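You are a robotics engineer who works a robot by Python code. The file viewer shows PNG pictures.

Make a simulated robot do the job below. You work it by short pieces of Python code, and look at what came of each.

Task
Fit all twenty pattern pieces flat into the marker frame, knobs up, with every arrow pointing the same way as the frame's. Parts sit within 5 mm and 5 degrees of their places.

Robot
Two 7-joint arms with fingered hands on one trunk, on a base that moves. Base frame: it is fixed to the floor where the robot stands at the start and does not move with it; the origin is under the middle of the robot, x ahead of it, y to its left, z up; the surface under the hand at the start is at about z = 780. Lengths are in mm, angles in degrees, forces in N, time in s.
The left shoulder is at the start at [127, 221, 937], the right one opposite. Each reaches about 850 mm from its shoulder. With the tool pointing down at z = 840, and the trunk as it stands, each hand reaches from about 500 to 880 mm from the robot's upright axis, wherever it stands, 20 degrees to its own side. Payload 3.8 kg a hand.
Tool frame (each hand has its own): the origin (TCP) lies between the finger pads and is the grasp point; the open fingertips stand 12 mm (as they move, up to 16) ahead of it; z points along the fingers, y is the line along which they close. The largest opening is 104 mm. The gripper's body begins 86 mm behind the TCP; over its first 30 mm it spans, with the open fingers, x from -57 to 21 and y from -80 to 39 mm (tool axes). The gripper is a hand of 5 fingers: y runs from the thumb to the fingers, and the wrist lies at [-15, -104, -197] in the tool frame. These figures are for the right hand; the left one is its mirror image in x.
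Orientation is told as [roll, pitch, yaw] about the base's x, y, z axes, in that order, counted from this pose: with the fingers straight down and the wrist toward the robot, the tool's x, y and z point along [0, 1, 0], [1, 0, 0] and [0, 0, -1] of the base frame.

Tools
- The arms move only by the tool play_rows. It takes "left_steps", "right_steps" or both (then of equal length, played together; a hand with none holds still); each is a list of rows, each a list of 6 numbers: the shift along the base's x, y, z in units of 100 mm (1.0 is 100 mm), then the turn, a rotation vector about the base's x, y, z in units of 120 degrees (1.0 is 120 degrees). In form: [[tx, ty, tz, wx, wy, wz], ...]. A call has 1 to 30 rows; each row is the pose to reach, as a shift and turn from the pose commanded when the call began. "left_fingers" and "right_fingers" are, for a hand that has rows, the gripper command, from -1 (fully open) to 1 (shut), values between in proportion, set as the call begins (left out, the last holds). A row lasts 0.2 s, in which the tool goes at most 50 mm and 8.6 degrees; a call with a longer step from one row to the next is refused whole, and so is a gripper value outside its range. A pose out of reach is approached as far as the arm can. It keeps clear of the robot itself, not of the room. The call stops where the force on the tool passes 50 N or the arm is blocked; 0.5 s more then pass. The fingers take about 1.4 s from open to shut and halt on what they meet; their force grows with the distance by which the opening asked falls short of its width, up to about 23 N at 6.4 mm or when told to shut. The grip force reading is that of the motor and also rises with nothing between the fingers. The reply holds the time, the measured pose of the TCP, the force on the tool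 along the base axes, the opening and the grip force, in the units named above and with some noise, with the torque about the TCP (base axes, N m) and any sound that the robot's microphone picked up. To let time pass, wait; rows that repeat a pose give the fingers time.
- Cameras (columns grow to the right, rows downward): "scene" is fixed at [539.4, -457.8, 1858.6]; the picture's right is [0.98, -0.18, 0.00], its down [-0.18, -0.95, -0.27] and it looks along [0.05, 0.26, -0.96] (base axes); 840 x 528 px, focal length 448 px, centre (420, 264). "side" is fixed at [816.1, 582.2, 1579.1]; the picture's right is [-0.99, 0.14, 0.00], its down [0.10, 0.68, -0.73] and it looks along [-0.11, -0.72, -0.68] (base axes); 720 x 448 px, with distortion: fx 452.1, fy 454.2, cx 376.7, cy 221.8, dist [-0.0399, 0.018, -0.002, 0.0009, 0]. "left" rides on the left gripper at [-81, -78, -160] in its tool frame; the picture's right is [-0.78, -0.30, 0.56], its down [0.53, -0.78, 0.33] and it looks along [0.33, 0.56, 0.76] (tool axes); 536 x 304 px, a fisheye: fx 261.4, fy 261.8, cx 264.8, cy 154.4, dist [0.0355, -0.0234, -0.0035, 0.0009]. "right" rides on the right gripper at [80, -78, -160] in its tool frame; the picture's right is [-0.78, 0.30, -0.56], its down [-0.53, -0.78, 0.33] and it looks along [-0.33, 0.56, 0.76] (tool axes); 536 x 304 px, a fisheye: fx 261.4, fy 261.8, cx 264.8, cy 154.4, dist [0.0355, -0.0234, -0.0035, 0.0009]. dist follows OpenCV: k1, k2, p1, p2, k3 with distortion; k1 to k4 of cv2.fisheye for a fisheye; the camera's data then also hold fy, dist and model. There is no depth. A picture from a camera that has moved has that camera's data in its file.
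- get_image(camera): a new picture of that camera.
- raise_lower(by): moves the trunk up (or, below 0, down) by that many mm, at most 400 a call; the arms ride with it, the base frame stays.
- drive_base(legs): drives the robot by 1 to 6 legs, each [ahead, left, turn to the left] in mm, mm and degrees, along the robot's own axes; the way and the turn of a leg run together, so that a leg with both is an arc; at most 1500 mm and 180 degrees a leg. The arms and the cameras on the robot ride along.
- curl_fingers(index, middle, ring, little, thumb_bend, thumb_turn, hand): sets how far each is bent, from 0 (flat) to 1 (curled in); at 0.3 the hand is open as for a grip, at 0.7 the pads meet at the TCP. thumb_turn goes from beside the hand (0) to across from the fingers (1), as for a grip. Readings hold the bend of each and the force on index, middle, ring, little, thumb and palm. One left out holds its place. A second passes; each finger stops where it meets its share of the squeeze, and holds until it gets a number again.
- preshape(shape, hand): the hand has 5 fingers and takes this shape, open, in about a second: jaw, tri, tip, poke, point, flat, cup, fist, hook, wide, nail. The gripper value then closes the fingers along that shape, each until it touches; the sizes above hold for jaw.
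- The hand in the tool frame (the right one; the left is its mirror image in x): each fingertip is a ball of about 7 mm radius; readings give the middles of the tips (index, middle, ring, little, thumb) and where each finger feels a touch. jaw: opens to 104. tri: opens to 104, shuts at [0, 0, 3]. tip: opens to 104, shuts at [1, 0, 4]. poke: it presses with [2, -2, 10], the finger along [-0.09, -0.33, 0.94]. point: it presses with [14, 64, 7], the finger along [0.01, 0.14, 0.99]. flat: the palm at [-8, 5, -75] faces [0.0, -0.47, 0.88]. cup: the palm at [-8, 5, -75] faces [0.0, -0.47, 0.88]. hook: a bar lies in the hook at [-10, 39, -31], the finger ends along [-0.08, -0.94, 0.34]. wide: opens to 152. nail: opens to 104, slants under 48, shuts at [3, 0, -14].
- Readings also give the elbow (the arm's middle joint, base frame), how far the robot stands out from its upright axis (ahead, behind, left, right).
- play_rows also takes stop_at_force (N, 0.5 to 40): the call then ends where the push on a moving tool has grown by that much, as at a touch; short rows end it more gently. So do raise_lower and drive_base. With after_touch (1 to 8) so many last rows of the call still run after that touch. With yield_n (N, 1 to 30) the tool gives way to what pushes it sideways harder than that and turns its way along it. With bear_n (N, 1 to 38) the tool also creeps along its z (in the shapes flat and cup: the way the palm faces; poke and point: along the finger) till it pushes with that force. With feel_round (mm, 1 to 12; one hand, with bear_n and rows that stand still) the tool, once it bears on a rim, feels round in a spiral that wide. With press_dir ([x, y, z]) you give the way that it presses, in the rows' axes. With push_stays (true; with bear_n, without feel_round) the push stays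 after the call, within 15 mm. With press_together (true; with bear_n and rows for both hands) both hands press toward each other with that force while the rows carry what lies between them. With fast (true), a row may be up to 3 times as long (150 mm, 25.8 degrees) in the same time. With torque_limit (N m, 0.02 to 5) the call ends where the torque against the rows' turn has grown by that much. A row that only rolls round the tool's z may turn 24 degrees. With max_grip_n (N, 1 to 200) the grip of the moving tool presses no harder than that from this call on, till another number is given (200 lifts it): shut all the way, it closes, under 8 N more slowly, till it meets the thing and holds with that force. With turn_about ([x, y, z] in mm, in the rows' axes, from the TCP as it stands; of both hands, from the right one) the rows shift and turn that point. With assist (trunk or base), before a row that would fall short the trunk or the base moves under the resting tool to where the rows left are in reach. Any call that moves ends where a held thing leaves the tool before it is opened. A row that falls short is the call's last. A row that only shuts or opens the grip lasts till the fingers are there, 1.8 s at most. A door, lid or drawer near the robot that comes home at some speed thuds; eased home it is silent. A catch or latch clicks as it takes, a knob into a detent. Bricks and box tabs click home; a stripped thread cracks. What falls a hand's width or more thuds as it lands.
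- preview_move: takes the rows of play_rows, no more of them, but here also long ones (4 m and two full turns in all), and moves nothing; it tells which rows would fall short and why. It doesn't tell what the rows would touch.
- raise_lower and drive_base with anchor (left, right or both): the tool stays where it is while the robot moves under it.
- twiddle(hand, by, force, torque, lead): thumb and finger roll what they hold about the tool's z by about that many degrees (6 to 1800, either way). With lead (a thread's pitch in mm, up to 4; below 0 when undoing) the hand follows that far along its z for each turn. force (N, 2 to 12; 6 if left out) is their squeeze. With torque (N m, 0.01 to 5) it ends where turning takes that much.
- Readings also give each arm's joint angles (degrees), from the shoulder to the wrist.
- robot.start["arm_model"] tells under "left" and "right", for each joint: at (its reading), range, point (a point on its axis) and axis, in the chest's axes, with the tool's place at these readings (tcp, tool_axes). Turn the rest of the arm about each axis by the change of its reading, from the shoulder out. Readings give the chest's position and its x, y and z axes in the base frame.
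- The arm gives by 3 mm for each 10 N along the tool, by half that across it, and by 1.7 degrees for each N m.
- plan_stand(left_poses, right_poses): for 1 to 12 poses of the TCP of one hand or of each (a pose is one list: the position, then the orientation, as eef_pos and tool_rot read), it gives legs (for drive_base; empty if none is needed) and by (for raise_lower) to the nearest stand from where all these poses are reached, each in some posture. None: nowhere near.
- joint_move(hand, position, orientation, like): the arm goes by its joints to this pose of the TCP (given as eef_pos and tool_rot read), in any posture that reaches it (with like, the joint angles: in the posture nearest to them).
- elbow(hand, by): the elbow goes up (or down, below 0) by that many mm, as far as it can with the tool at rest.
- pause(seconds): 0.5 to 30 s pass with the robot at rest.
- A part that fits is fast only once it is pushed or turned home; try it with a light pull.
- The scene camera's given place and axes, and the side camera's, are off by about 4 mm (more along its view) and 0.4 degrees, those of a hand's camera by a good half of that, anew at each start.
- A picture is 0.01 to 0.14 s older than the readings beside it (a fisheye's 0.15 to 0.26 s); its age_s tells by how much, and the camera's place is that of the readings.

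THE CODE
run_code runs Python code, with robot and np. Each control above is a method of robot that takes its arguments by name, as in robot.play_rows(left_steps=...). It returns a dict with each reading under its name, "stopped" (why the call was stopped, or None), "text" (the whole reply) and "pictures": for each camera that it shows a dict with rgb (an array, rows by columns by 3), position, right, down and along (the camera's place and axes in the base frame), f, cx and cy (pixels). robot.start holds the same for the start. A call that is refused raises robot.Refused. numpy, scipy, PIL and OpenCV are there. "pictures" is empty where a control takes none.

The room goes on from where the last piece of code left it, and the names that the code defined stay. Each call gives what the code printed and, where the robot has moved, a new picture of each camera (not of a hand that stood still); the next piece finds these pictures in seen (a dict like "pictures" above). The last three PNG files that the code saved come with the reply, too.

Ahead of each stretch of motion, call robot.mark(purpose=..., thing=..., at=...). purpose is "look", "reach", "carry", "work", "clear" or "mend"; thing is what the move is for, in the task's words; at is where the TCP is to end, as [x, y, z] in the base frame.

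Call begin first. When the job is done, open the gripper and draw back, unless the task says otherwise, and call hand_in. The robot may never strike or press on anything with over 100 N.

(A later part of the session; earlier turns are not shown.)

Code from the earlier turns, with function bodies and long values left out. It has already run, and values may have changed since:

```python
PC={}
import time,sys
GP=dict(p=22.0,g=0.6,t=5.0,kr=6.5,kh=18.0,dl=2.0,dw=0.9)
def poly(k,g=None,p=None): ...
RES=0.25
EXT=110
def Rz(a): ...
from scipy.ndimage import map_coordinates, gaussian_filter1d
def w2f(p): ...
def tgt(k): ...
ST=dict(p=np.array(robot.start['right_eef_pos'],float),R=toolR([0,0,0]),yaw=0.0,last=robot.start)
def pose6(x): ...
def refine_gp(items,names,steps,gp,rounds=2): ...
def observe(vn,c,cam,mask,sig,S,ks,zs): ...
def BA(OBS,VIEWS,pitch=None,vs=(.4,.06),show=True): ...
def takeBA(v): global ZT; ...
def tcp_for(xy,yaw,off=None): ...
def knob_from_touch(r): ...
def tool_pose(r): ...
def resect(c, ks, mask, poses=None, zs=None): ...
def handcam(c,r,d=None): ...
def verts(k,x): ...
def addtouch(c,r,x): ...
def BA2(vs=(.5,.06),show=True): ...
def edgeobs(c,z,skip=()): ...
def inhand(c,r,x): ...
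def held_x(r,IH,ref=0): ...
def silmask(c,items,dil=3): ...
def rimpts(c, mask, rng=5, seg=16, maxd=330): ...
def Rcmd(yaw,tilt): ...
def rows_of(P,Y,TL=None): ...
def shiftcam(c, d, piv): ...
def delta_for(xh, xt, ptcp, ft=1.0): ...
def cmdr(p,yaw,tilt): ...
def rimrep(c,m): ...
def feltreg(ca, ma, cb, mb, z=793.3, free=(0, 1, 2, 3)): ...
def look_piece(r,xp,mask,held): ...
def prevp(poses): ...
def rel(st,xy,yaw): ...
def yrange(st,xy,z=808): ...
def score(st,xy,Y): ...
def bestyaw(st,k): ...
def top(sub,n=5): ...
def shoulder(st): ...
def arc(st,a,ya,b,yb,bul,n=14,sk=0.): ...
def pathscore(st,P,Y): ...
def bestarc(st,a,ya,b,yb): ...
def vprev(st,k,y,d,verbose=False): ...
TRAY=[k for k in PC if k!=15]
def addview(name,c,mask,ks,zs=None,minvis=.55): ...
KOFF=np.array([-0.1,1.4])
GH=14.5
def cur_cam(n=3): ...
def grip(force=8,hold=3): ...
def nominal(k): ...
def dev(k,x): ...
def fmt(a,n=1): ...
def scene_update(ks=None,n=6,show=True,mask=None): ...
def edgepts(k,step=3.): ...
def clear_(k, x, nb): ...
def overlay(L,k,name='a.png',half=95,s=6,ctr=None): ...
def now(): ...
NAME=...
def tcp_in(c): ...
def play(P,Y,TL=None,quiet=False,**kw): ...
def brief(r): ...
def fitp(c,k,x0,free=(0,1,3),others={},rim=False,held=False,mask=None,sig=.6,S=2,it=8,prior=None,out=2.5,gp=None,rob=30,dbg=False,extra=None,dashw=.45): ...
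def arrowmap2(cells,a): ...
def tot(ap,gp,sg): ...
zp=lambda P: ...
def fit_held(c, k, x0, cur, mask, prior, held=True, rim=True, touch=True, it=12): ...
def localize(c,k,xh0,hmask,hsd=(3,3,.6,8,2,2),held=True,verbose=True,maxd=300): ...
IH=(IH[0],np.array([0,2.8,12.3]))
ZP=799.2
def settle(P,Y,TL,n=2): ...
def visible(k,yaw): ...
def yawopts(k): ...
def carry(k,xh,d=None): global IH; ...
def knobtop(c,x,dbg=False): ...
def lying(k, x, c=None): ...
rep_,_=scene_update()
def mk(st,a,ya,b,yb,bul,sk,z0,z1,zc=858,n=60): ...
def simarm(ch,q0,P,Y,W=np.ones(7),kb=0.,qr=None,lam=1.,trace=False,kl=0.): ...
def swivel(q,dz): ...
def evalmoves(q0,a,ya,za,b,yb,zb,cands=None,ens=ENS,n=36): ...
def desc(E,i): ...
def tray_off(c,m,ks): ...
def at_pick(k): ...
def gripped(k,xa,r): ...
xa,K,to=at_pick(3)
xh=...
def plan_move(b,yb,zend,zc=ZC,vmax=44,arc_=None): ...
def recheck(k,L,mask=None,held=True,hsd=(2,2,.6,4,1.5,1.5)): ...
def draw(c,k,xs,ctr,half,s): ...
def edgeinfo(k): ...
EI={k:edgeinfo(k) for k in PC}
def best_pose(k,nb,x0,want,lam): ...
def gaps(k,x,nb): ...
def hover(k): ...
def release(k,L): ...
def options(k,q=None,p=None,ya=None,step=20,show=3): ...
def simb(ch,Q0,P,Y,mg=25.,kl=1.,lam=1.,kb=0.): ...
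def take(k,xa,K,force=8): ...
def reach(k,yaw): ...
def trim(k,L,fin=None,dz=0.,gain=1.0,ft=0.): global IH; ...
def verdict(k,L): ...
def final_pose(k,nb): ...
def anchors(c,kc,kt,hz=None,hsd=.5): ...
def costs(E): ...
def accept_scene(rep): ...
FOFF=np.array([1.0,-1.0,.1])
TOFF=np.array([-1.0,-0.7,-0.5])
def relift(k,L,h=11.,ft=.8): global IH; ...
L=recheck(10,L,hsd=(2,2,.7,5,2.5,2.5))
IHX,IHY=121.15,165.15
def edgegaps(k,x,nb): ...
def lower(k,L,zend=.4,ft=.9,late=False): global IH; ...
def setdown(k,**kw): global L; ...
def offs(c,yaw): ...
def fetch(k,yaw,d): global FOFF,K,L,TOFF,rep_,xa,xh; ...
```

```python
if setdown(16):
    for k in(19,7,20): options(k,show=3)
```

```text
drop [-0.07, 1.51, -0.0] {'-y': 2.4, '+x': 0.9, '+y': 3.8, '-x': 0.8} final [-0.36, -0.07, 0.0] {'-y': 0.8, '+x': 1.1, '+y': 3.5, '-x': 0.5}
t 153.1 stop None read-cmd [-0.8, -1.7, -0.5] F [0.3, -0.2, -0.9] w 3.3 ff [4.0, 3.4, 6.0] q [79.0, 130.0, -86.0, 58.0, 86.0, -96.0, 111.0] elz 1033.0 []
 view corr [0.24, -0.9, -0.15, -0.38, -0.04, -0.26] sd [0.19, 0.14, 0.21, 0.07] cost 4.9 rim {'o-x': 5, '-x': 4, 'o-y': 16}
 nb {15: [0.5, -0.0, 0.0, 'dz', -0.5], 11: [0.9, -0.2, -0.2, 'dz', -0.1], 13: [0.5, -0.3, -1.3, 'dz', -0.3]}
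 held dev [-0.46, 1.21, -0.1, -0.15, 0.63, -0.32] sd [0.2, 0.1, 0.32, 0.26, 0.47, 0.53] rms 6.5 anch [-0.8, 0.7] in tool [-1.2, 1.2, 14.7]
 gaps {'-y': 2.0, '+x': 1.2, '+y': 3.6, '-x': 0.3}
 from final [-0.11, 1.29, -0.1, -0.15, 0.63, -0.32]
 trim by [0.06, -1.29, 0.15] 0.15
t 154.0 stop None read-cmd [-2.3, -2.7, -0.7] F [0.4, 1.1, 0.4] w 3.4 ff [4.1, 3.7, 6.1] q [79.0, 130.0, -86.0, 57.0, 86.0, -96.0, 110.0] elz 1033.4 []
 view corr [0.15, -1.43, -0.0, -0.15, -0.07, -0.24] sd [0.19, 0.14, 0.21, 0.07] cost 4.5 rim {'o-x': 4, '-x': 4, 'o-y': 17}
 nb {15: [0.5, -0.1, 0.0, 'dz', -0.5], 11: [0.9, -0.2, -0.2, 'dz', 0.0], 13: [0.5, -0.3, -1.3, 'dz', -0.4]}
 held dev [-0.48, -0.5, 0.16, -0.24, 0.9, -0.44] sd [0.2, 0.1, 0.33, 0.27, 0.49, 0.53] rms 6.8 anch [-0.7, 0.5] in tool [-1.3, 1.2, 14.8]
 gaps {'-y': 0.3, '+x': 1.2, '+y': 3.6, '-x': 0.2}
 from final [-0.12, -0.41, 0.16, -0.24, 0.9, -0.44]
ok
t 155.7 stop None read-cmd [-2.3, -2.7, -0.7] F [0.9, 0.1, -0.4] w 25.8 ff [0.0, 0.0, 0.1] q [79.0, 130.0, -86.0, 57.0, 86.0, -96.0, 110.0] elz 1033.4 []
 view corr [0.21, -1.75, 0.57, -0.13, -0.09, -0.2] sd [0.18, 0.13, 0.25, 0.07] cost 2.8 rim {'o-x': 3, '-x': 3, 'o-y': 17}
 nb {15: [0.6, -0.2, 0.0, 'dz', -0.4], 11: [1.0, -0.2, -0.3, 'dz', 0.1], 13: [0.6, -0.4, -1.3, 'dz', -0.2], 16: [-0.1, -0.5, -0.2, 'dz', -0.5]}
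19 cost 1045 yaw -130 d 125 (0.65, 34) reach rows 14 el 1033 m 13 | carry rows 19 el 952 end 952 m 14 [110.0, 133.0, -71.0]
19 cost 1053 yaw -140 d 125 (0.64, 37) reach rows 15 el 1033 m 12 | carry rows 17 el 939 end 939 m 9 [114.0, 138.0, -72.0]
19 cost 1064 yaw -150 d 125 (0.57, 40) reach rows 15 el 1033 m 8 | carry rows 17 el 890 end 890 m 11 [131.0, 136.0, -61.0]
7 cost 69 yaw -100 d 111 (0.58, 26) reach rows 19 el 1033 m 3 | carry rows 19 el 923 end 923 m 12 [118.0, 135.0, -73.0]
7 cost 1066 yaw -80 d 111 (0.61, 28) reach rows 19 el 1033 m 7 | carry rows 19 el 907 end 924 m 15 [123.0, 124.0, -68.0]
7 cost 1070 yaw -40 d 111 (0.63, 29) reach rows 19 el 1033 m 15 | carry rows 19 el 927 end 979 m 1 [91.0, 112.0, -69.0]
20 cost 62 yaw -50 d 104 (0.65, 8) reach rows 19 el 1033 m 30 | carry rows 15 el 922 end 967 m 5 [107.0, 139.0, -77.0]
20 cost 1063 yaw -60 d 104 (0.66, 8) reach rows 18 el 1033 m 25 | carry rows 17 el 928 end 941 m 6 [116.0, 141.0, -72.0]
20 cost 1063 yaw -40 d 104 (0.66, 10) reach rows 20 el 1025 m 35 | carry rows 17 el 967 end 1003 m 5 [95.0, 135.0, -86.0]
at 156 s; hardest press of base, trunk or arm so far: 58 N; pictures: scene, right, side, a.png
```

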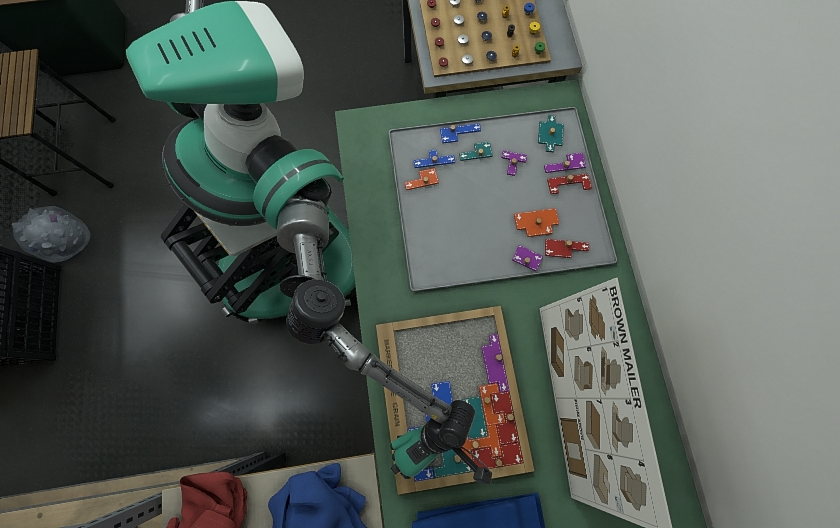

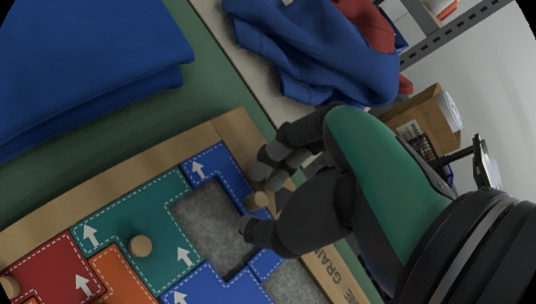

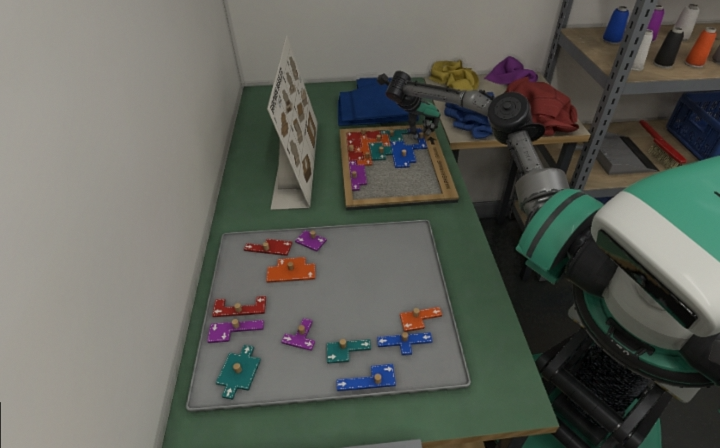

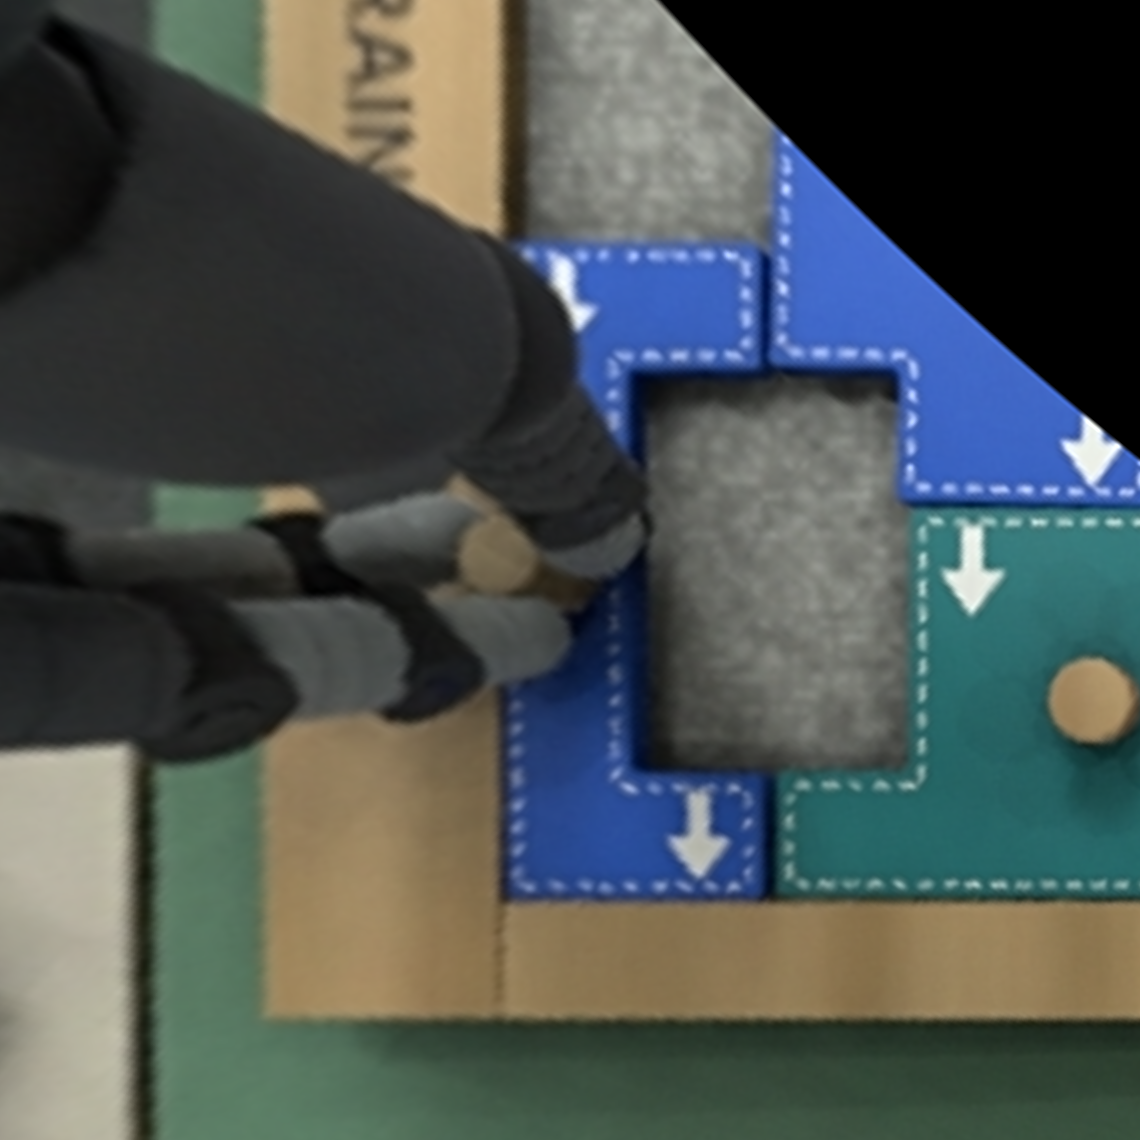

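```python
q=ST['last']['right_joint angles']; x=PC[19]['x']; t=tgt(19)
for y,d in((-140,125),(-130,125),(-120,125),(-110,125),(-100,125),(50,-235),(60,-235),(70,-235)):
    A=evalmoves(q,ST['p'],ST['yaw'],ST['p'][2],x,y,806); ca=costs(A); i=ca.argmin(); B=evalmoves(A['q'][i],x,y,806,t,y+d,826); cb=costs(B); j=cb.argmin()
    print(y,round(ca[i]),desc(A,i),'\n     ',round(cb[j]),desc(B,j))
```

```text
-140 24 arc (-60, -0.6) rows 14 elbow min 1033 end 1053 err 0.1 margins 0/7 sign 20 dq 6 div 13 q [-17.0, 134.0, -7.0, 54.0, 128.0, -103.0, 140.0] 
      36 arc (0, 0.3) rows 17 elbow min 924 end 924 err 0.2 margins 0/10 sign 10 dq 7 div 8 q [121.0, 136.0, -65.0, 51.0, 93.0, -82.0, -43.0]
-130 22 arc (-60, -0.9) rows 14 elbow min 1033 end 1059 err 0.1 margins 0/10 sign 28 dq 6 div 12 q [-11.0, 131.0, -4.0, 62.0, 118.0, -100.0, 137.0] 
      32 arc (0, 0.3) rows 17 elbow min 934 end 940 err 0.5 margins 0/15 sign 10 dq 10 div 9 q [116.0, 131.0, -64.0, 39.0, 99.0, -86.0, -57.0]
-120 20 arc (-60, -0.9) rows 14 elbow min 1033 end 1060 err 0.1 margins 0/12 sign 37 dq 6 div 12 q [-4.0, 127.0, -3.0, 69.0, 108.0, -98.0, 133.0] 
      1062 arc (30, 0.6) rows 18 elbow min 959 end 971 err 3.3 margins -8/-8 sign -7 dq 14 div 21 q [106.0, 120.0, -56.0, 16.0, 102.0, -93.0, -76.0]
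-110 19 arc (-30, -0.6) rows 14 elbow min 1033 end 1051 err 0.1 margins 0/12 sign 27 dq 6 div 12 q [2.0, 123.0, -2.0, 75.0, 99.0, -98.0, 128.0] 
      1070 arc (-30, -0.3) rows 17 elbow min 892 end 974 err 26.9 margins -14/-7 sign 25 dq 26 div 20 q [110.0, 116.0, -26.0, 12.0, 69.0, -100.0, -85.0]
-100 17 arc (-60, -0.6) rows 14 elbow min 1033 end 1044 err 0.1 margins 2/14 sign 37 dq 6 div 11 q [9.0, 119.0, -3.0, 81.0, 90.0, -96.0, 123.0] 
      1059 arc (0, 0) rows 17 elbow min 935 end 960 err 36.4 margins -7/-4 sign 10 dq 21 div 17 q [106.0, 118.0, -46.0, 14.0, 92.0, -101.0, -87.0]
50 35 arc (0, -0.6) rows 27 elbow min 949 end 949 err 0.1 margins 6/40 sign 16 dq 10 div 9 q [104.0, 104.0, -72.0, 75.0, 118.0, -74.0, -50.0] 
      1072 arc (-150, 0.6) rows 31 elbow min 954 end 985 err 38.2 margins -7/-6 sign 26 dq 23 div 23 q [52.0, 107.0, -77.0, 12.0, 108.0, -114.0, 118.0]
60 38 arc (0, -0.6) rows 28 elbow min 946 end 946 err 0.2 margins 6/33 sign 9 dq 10 div 11 q [106.0, 100.0, -72.0, 68.0, 120.0, -81.0, -61.0] 
      1071 arc (0, 0.3) rows 31 elbow min 950 end 978 err 13.7 margins -7/-7 sign 9 dq 16 div 8 q [69.0, 104.0, -61.0, 13.0, 72.0, -109.0, 110.0]
70 1041 arc (30, -0.6) rows 29 elbow min 948 end 948 err 0.2 margins 9/26 sign -9 dq 10 div 7 q [99.0, 95.0, -65.0, 61.0, 122.0, -89.0, -72.0] 
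      1076 arc (-30, 0.9) rows 31 elbow min 950 end 976 err 6.2 margins -9/-9 sign -9 dq 14 div 13 q [68.0, 109.0, -73.0, 22.0, 85.0, -105.0, 106.0]
at 156 s; hardest press of base, trunk or arm so far: 58 N; pictures: none, as the robot has not moved
```

```python
fetch(19,-131.,125)
```

```text
plan 22 arc (-60, -0.9) rows 14 elbow min 1033 end 1059 err 0.1 margins 0/10 sign 28 dq 6 div 12 q [-11.0, 131.0, -4.0, 61.0, 119.0, -101.0, 137.0]
 rows 18 ok
t 159.8 stop None read-cmd [-2.8, -2.3, -0.4] F [-0.1, 0.3, -0.3] w 25.8 ff [0.0, 0.0, 0.0] q [-11.0, 131.0, -4.0, 61.0, 118.0, -101.0, 138.0] elz 1075.6 []
 tray {20: [-1.8, 1.7, 0.4, 0.3]} 
 piece [-1.59, 1.15, 0.42, 0.26] knob in tool [-1.34, 1.18, 14.68]
scene: {15: [-0.1, -0.1, -0.0, 9], 11: [0.5, -0.1, -0.2, 8], 12: [0.2, -0.1, 0.3, 10], 3: [-0.2, 0.1, -0.2, 9], 13: [0.4, -0.4, -1.5, 7], 18: [-0.7, -1.0, 0.2, 8], 1: [-0.7, -0.7, 0.9, 9], 10: [0.0, 0.1, 0.3, 8], 16: [-0.6, -0.4, -0.0, 10]}
 off by [-0.8, 1.0, -0.2]
 gripped, moved by [-1.49, -2.67, 0.54, -1.07, -0.06, -0.07] in tool [-0.7, 4.2, 14.1] anch [-0.2, 0.5] ff [2.6, 4.5, 7.0] F [0.0, -0.08, 0.38] t 161.5
 plan 33 arc (0, 0.3) rows 17 elbow min 931 end 936 err 0.4 margins 0/14 sign 11 dq 10 div 8 q [118.0, 132.0, -63.0, 41.0, 96.0, -87.0, -56.0]
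 rows 21 ok
t 166.3 stop None read-cmd [-2.2, -3.3, -1.0] F [-0.3, -0.6, -0.2] w 0.8 ff [2.6, 4.6, 6.4] q [120.0, 130.0, -58.0, 38.0, 90.0, -90.0, -57.0] elz 938.2 []
 view corr [0.89, -1.27, 0.37, -0.46, -0.1, -0.02] sd [0.17, 0.18, 0.2, 0.08] cost 5.8 rim {'+y': 1, 'o-x': 8, '-x': 9, 'o-y': 3}
 nb {12: [0.4, 0.1, 0.4, 'dz', 0.3], 13: [0.3, -0.3, -1.3, 'dz', -0.5], 18: [-0.6, -0.7, 0.3, 'dz', 0.0], 1: [-0.6, -0.5, 1.0, 'dz', 0.1], 16: [-0.6, -0.3, 0.0, 'dz', -1.2]}
 held dev [0.51, -1.94, 14.12, -3.0, 2.0, -0.79] sd [0.22, 0.29, 0.51, 0.28, 0.69, 0.7] rms 4.5 anch [-0.6, 0.6, 1.1, 0.0] in tool [-1.3, 4.4, 14.4]
 raw [0.57, -1.99, 13.94, -2.95, 2.26, -0.94]
at 166 s; hardest press of base, trunk or arm so far: 58 N; pictures: scene, right, side, a.png
```

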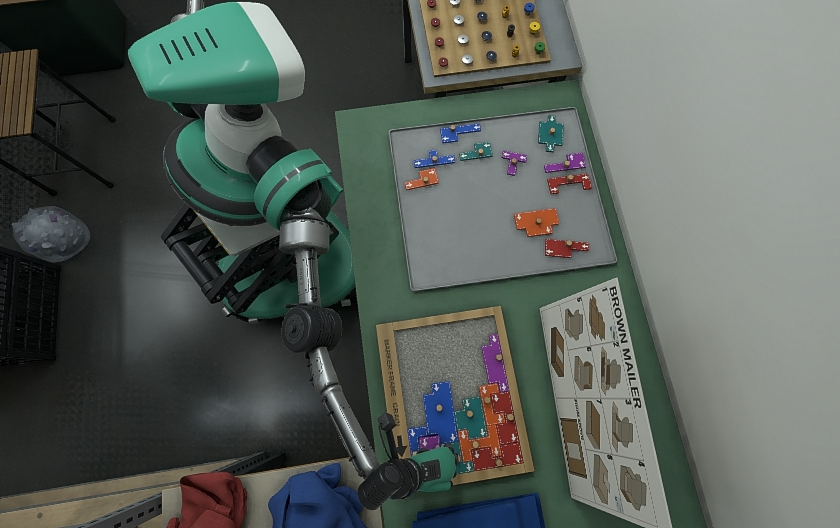

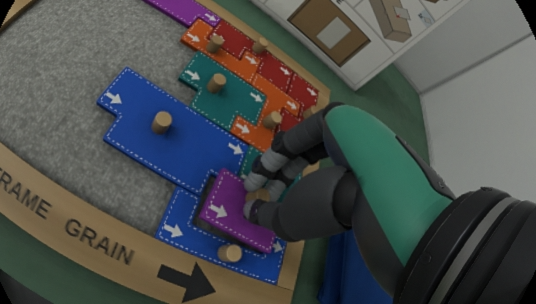

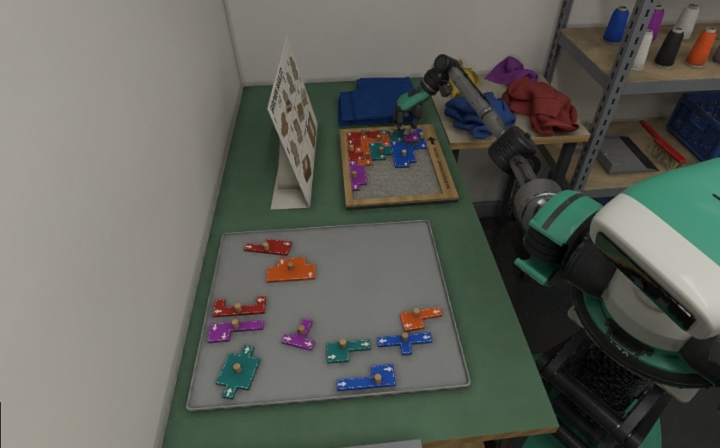

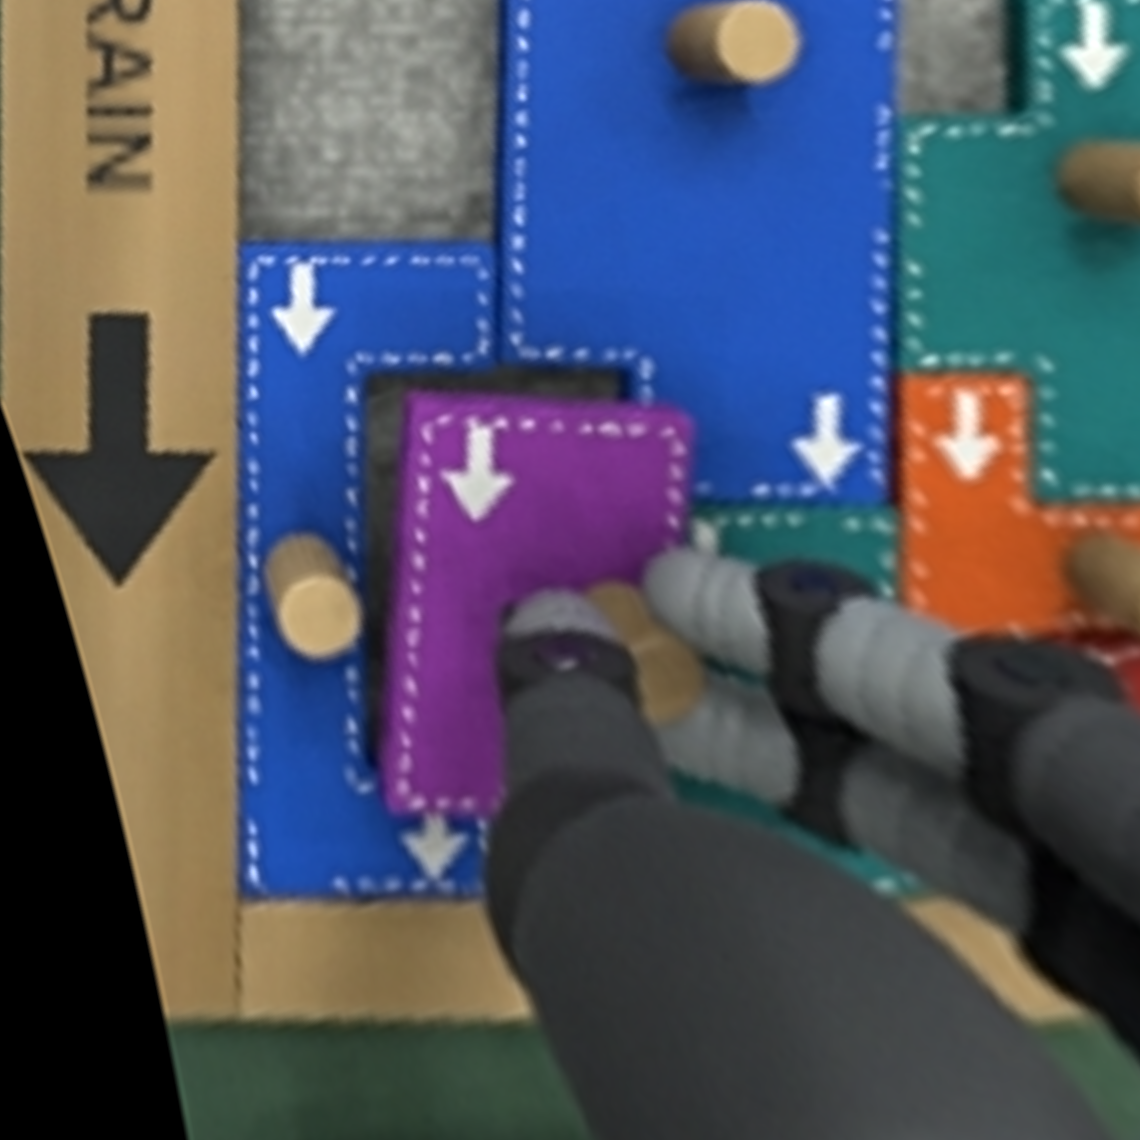

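```python
if setdown(19):
    CS=[(bu,sk) for bu in(-120,-60,0,60,120) for sk in(-.9,-.3,.3,.9)]
    for k in(7,20,6): options(k,show=3,step=10)
```

```text
drop [-0.94, -0.06, 0.0] {'-y': 1.2, '+x': 1.0, '+y': 1.2, '-x': 1.1} final [-0.05, -0.1, 0.05] {'-y': 1.2, '+x': 0.1, '+y': 1.2, '-x': 1.9}
t 169.2 stop stopped in row 11 (right hand): the force on the tool changed by as mu read-cmd [-2.0, -1.9, -0.3] F [0.2, -0.7, 1.2] w 0.0 ff [3.1, 6.6, 7.9] q [123.0, 131.0, -60.0, 42.0, 90.0, -90.0, -59.0] elz 921.4 []
 view corr [0.77, -0.47, 0.4, -0.18, 0.15, -0.15] sd [0.17, 0.19, 0.19, 0.08] cost 4.4 rim {'o-x': 8, '-x': 10, 'o-y': 3}
 nb {12: [0.3, 0.2, 0.3, 'dz', -0.6], 13: [0.5, -0.1, -1.5, 'dz', -0.0], 18: [-0.5, -0.6, 0.1, 'dz', 0.0], 1: [-0.5, -0.4, 0.7, 'dz', 0.0], 16: [-0.6, -0.4, 0.0, 'dz', -0.6]}
 held dev [-1.01, -0.16, 0.91, 1.12, -0.34, 5.6] sd [0.24, 0.33, 0.47, 0.37, 0.75, 0.68] rms 5.2 anch [-0.6, 0.6, 1.6, -0.4] in tool [-2.1, 3.6, 14.7]
 gaps {'-y': 1.0, '+x': 1.3, '+y': 1.5, '-x': 0.4}
 from final [-0.94, -0.08, 0.91, 1.07, -0.34, 5.6]
high
at 169 s; hardest press of base, trunk or arm so far: 58 N; pictures: scene, right, side, a.png
```

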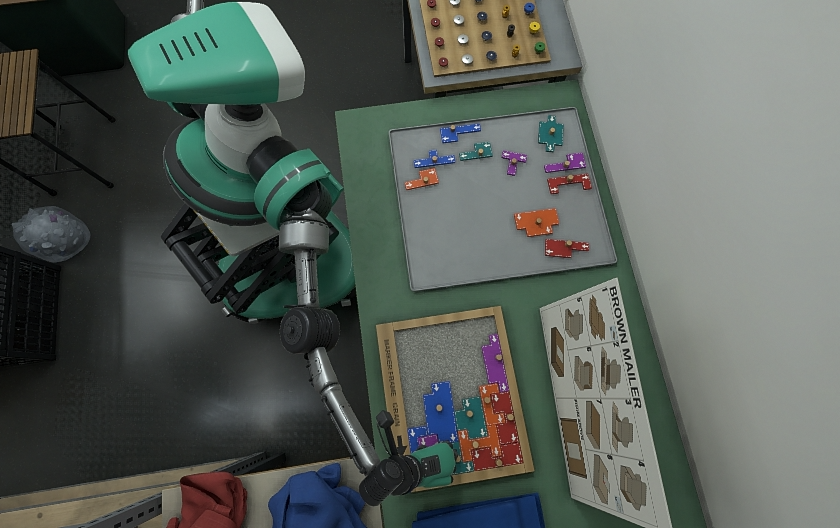

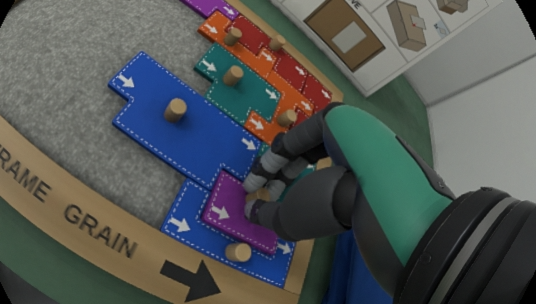

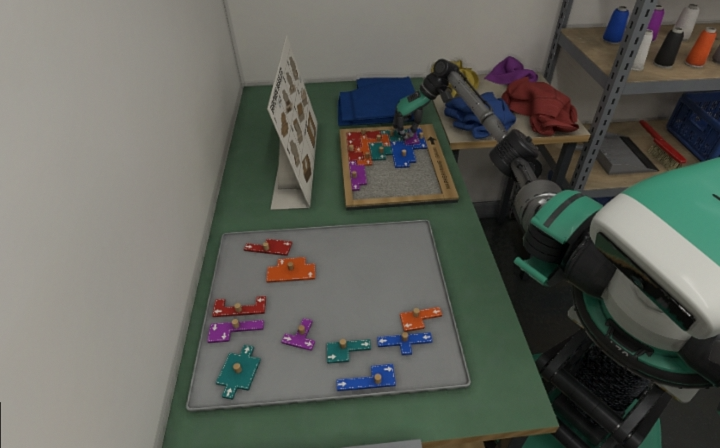

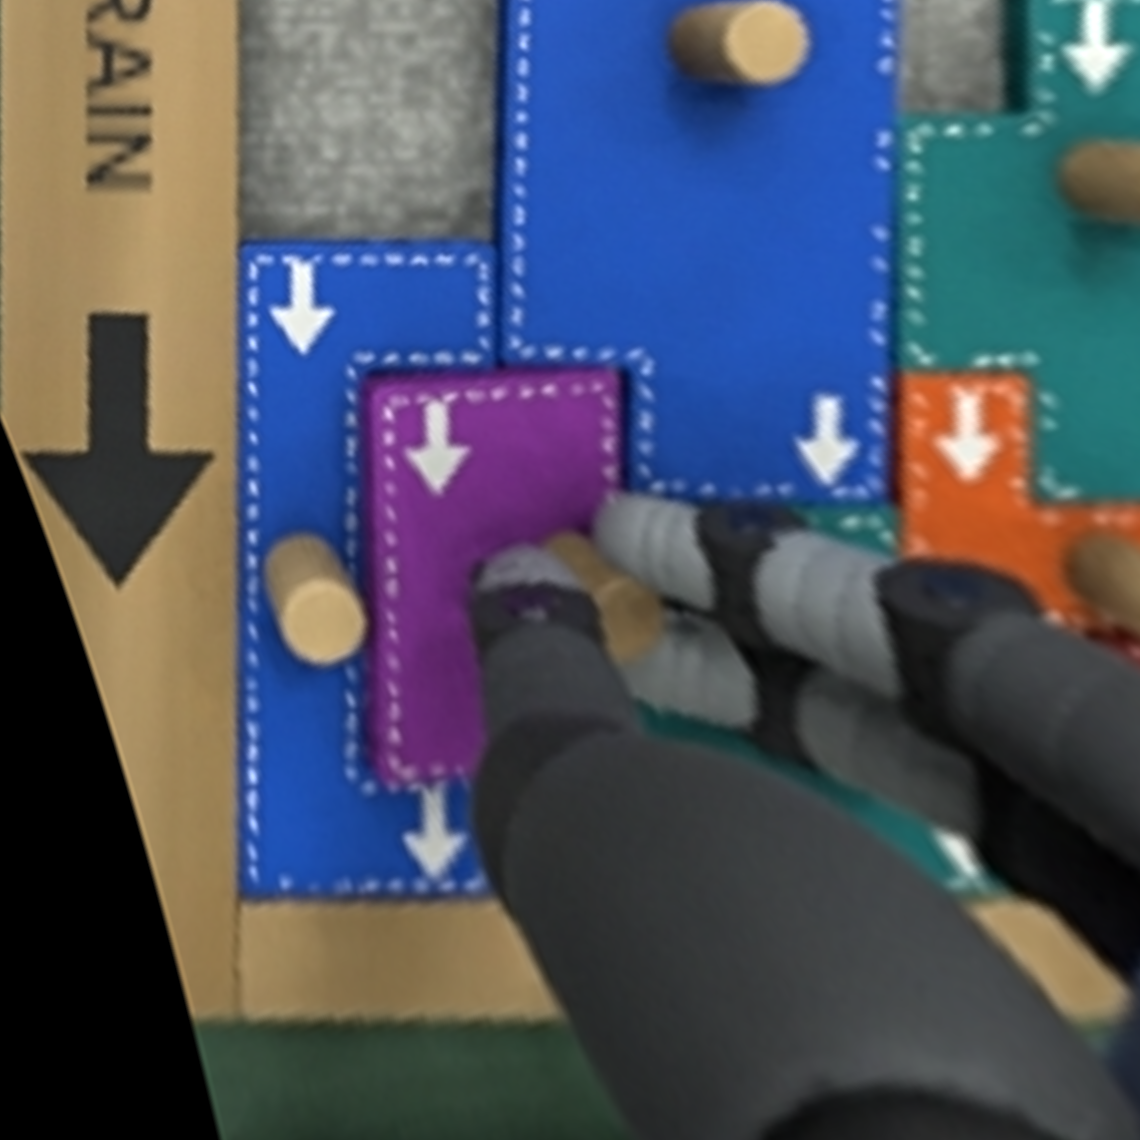

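```python
fin=best_pose(19,L['cur'],nominal(19),2.5,.1)+[.3,0,0,0,0,0]
def level(k,L,fin,zend=.4,ft=.9):
    global IH
    xh=L['xh']; Rt,pt=tcp_in(L['c']); R,T=pose6(xh); IH=(Rt.T@R,Rt.T@(T-pt)); dd=fin-xh; dd[3]=(dd[3]+180)%360-180; dd[2]=ZP+zend-xh[2]; P=[];Y=[];TL=[]
    for u,w in((.5,.25),(.9,.55),(1,.85),(1,1),(1,1),(1,1)):
        xt=xh+dd*u; xt[2]=xh[2]+dd[2]*w; p,y,tl=delta_for(xh,xt,pt,ft*w); P.append(p);Y.append(y);TL.append(tl)
    return play(P,Y,TL,stop_at_force=3.5)
r=level(19,L,fin); L=recheck(19,L,hsd=(2,2,.7,5,2.5,2.5)); print(verdict(19,L)); overlay(L,19)
```

```text
t 170.9 stop None read-cmd [-0.5, -2.3, 0.2] F [0.3, -0.8, -0.6] w 2.0 ff [3.9, 7.1, 6.6] q [127.0, 134.0, -60.0, 45.0, 91.0, -88.0, -59.0] elz 912.6 []
 view corr [0.46, -0.52, 0.06, 0.03, 0.26, -0.12] sd [0.18, 0.22, 0.2, 0.09] cost 7.3 rim {'o-x': 8, '-x': 9, 'o-y': 3}
 nb {12: [0.3, 0.1, 0.4, 'dz', -0.8], 13: [0.5, -0.0, -1.5, 'dz', -0.0], 18: [-0.5, -0.7, 0.0, 'dz', 0.0], 1: [-0.4, -0.4, 0.8, 'dz', 0.1], 16: [-0.5, -0.0, 0.1, 'dz', -1.0]}
 held dev [-0.4, 0.52, 0.16, 0.94, 0.31, -1.17] sd [0.31, 0.39, 0.55, 0.44, 0.98, 0.93] rms 6.0 anch [-0.4, 1.9, 0.9, 1.1] in tool [-1.5, 4.2, 14.6]
 gaps {'-y': 1.5, '+x': 0.5, '+y': 1.2, '-x': 1.1}
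 from final [-0.25, 0.62, 0.16, 0.88, 0.31, -1.17]
ok
at 171 s; hardest press of base, trunk or arm so far: 58 N; pictures: scene, right, side, a.png
```

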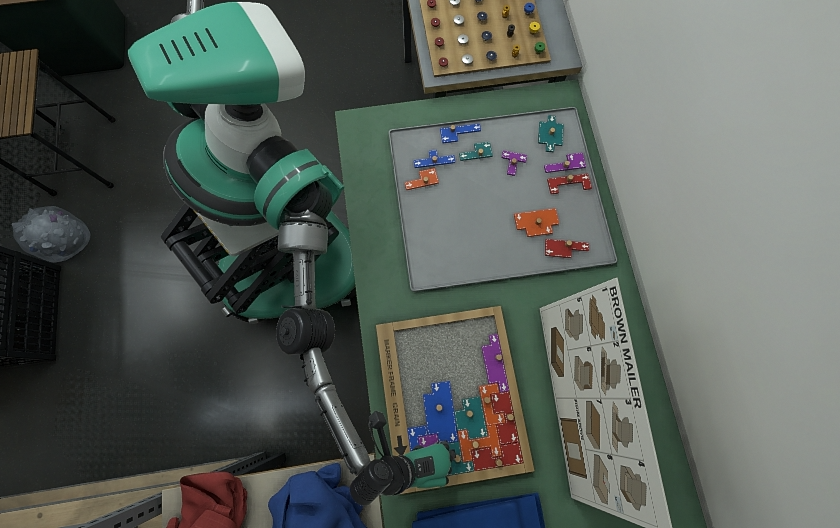

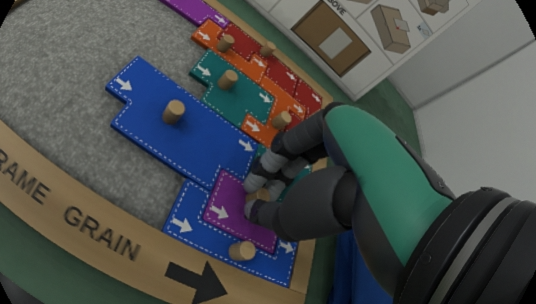

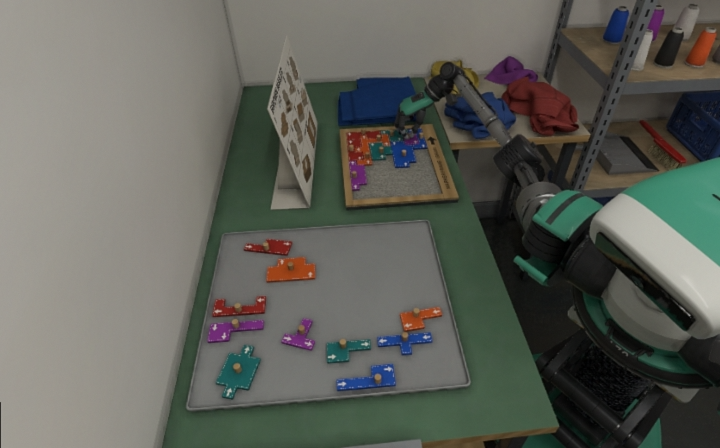

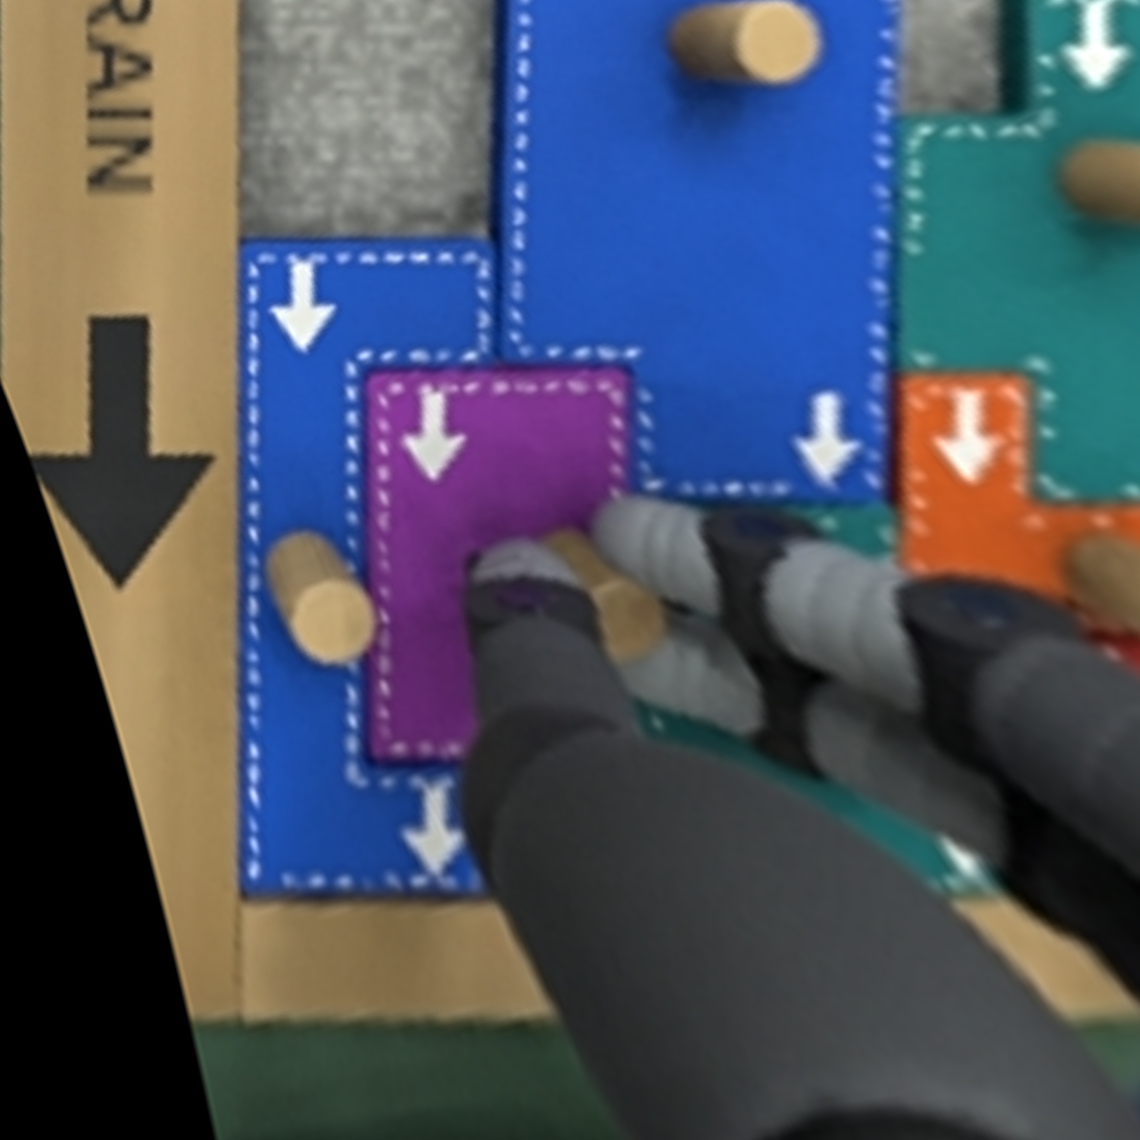

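```python
L=release(19,L)
_ev=evalmoves
def costs(E):
    c=E['T']*1.0+np.maximum(0,1000-E['el'])*.06+np.maximum(0,1020-E['ele'])*.06+np.maximum(0,12-E['me'])*1.0+np.maximum(0,6-E['mp'])*.8+np.maximum(0,E['dq']-10)*.5+np.maximum(0,E['div']-10)*.1+np.maximum(0,20-E['sign'])*.15
    return c+1e3*((E['el']<905)|(E['err']>2.5)|(E['sign']<0))
CS=[(bu,sk) for bu in(-120,-60,0,60,120) for sk in(-.9,-.3,.3,.9)]
t0=time.time(); q=ST['last']['right_joint angles']
for dz in(0,100):
    q1,z=swivel(q,dz); print('elbow',round(z),fmt(q1,0))
    for k in(7,20,6): options(k,q1,show=3,step=10)
print(time.time()-t0)
```

```text
t 172.6 stop None read-cmd [-0.7, -2.3, 0.3] F [0.6, -0.8, 0.2] w 25.7 ff [0.0, 0.1, 0.0] q [127.0, 134.0, -60.0, 45.0, 91.0, -88.0, -59.0] elz 912.6 []
 view corr [0.3, -0.41, 0.33, -0.02, 0.18, -0.14] sd [0.1, 0.29, 0.37, 0.08] cost 4.3 rim {'o-x': 8, '-x': 9, 'o-y': 2}
 nb {12: [0.3, 0.2, 0.4, 'dz', -0.7], 13: [0.4, 0.1, -1.5, 'dz', -0.0], 18: [-0.5, -0.6, 0.0, 'dz', 0.1], 1: [-0.4, -0.3, 0.8, 'dz', 0.1], 16: [-0.6, 0.2, -0.0, 'dz', -0.7], 19: [-1.2, 1.0, 0.5, 'dz', -0.6]}
elbow 912 [127.0, 134.0, -60.0, 45.0, 91.0, -88.0, -59.0]
7 none
20 none
6 none
elbow 1010 [92.0, 139.0, -97.0, 45.0, 156.0, -69.0, -72.0]
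7 cost 74 yaw -90 d 111 (0.6, 26) reach rows 19 el 1008 m 5 | carry rows 19 el 921 end 921 m 17 [121.0, 130.0, -71.0]
7 cost 1073 yaw -50 d 111 (0.63, 31) reach rows 19 el 1008 m 8 | carry rows 17 el 976 end 976 m 3 [95.0, 112.0, -66.0]
7 cost 1077 yaw -80 d 111 (0.61, 28) reach rows 19 el 1008 m 6 | carry rows 19 el 927 end 933 m 17 [118.0, 125.0, -70.0]
20 none
6 cost 51 yaw -30 d 91 (0.75, 9) reach rows 20 el 1008 m 9 | carry rows 15 el 972 end 972 m 12 [100.0, 116.0, -71.0]
6 cost 55 yaw -40 d 91 (0.76, 7) reach rows 20 el 1008 m 9 | carry rows 16 el 962 end 962 m 18 [106.0, 121.0, -73.0]
6 cost 59 yaw -20 d 91 (0.74, 9) reach rows 20 el 1008 m 9 | carry rows 15 el 982 end 982 m 6 [90.0, 112.0, -68.0]
18.448058605194092
at 173 s; hardest press of base, trunk or arm so far: 58 N; pictures: scene, right, side
```

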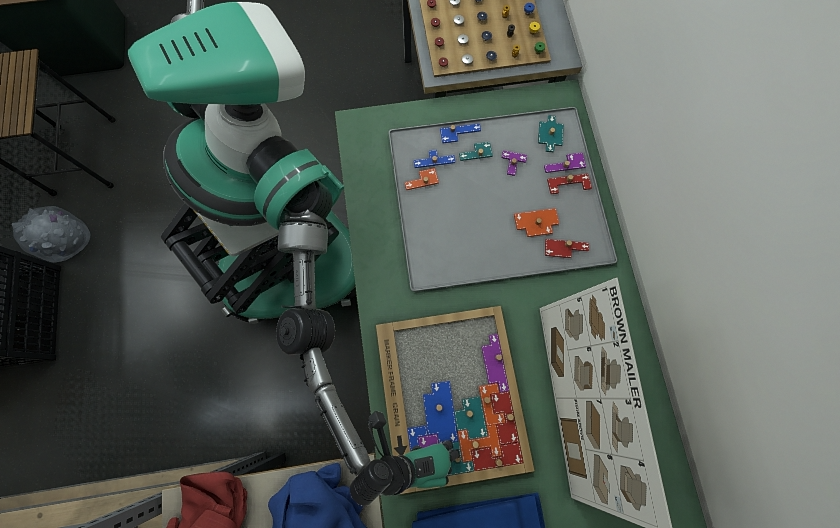

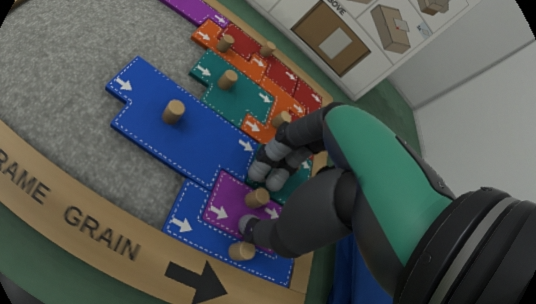

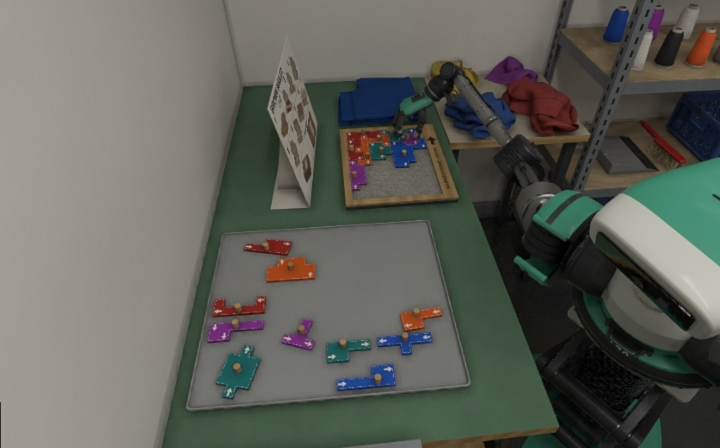

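```python
import inspect
from PIL import Image
im=robot.get_image(camera='scene')
p=im['pictures']['scene'] if 'pictures' in im else im
Image.fromarray(p['rgb']).resize((1680,1056),Image.LANCZOS).save('a.png')
for k in TRAY: print(k,NAME[k],fmt(PC[k]['x'],1),fmt(tgt(k),1))
print(ST['p'],ST['yaw'],ST['tilt'])
```

```text
2 blue long L [757.3, 179.9, -92.8] [646.4, -447.9, -2.1]
4 teal cross [1016.9, 122.1, -18.3] [582.1, -401.5, -2.1]
5 blue long T [691.4, 98.9, 87.3] [517.0, -377.1, -2.1]
6 teal L [814.6, 97.1, -92.7] [691.2, -427.5, -2.1]
7 purple T [894.2, 53.6, -113.2] [644.8, -491.9, -2.1]
8 purple long L [1028.0, 20.7, -182.7] [584.5, -335.6, -2.1]
9 orange L [657.2, 45.5, 92.5] [536.5, -443.9, -2.1]
14 red long U [1026.0, -19.3, 87.2] [626.1, -403.1, -2.1]
17 large orange [914.9, -120.0, -2.8] [693.6, -361.6, -2.1]
20 red L [973.2, -191.2, -106.4] [512.9, -487.0, -2.1]
[ 547.08320038 -594.40284993  813.49998271] -2.8806479501917863 [-1.60860091 -4.39075665]
at 173 s; hardest press of base, trunk or arm so far: 58 N; pictures: a.png
```

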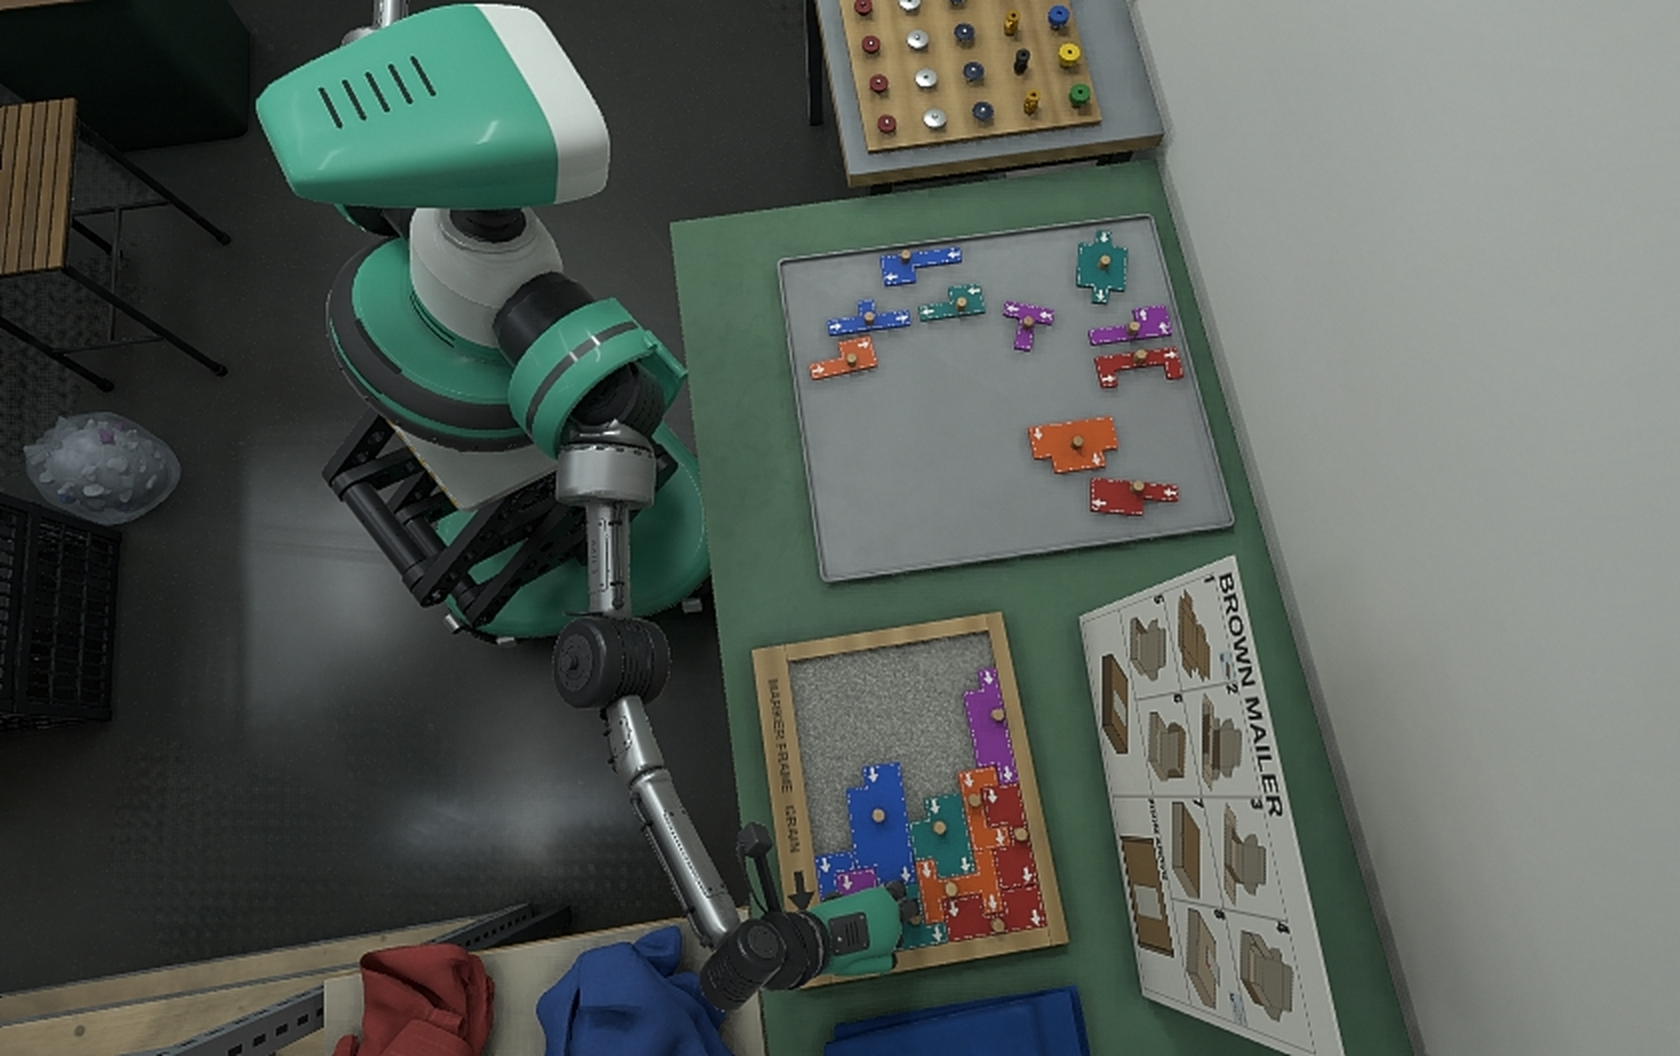

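```python
import time
t0=time.time()
OP={}
for k in [17,14,9,5,4,2,8]:
    OP[k]=options(k,step=20,show=2)
    print(round(time.time()-t0))
```

```text
17 cost 51 yaw 60 d 1 (0.56, 5) reach rows 16 el 908 m 38 | carry rows 9 el 909 end 909 m 10 [130.0, 122.0, -77.0]
17 cost 57 yaw 80 d 1 (0.59, 4) reach rows 16 el 907 m 24 | carry rows 10 el 916 end 960 m 6 [107.0, 117.0, -72.0]
4
14 none
5
9 cost 59 yaw 160 d -95 (0.57, 8) reach rows 24 el 924 m 17 | carry rows 15 el 1021 end 1026 m 5 [86.0, 142.0, -89.0]
9 cost 61 yaw 180 d -95 (0.47, 7) reach rows 25 el 924 m 16 | carry rows 14 el 1047 end 1047 m 6 [76.0, 136.0, -92.0]
8
5 cost 73 yaw 200 d -89 (0.44, 0) reach rows 27 el 924 m 9 | carry rows 14 el 1073 end 1083 m 2 [74.0, 145.0, -86.0]
5 cost 73 yaw 190 d -89 (0.39, 0) reach rows 26 el 924 m 10 | carry rows 14 el 1048 end 1049 m 1 [85.0, 146.0, -84.0]
9
4 none
9
2 none
11
8 none
12
at 173 s; hardest press of base, trunk or arm so far: 58 N; pictures: none, as the robot has not moved
```

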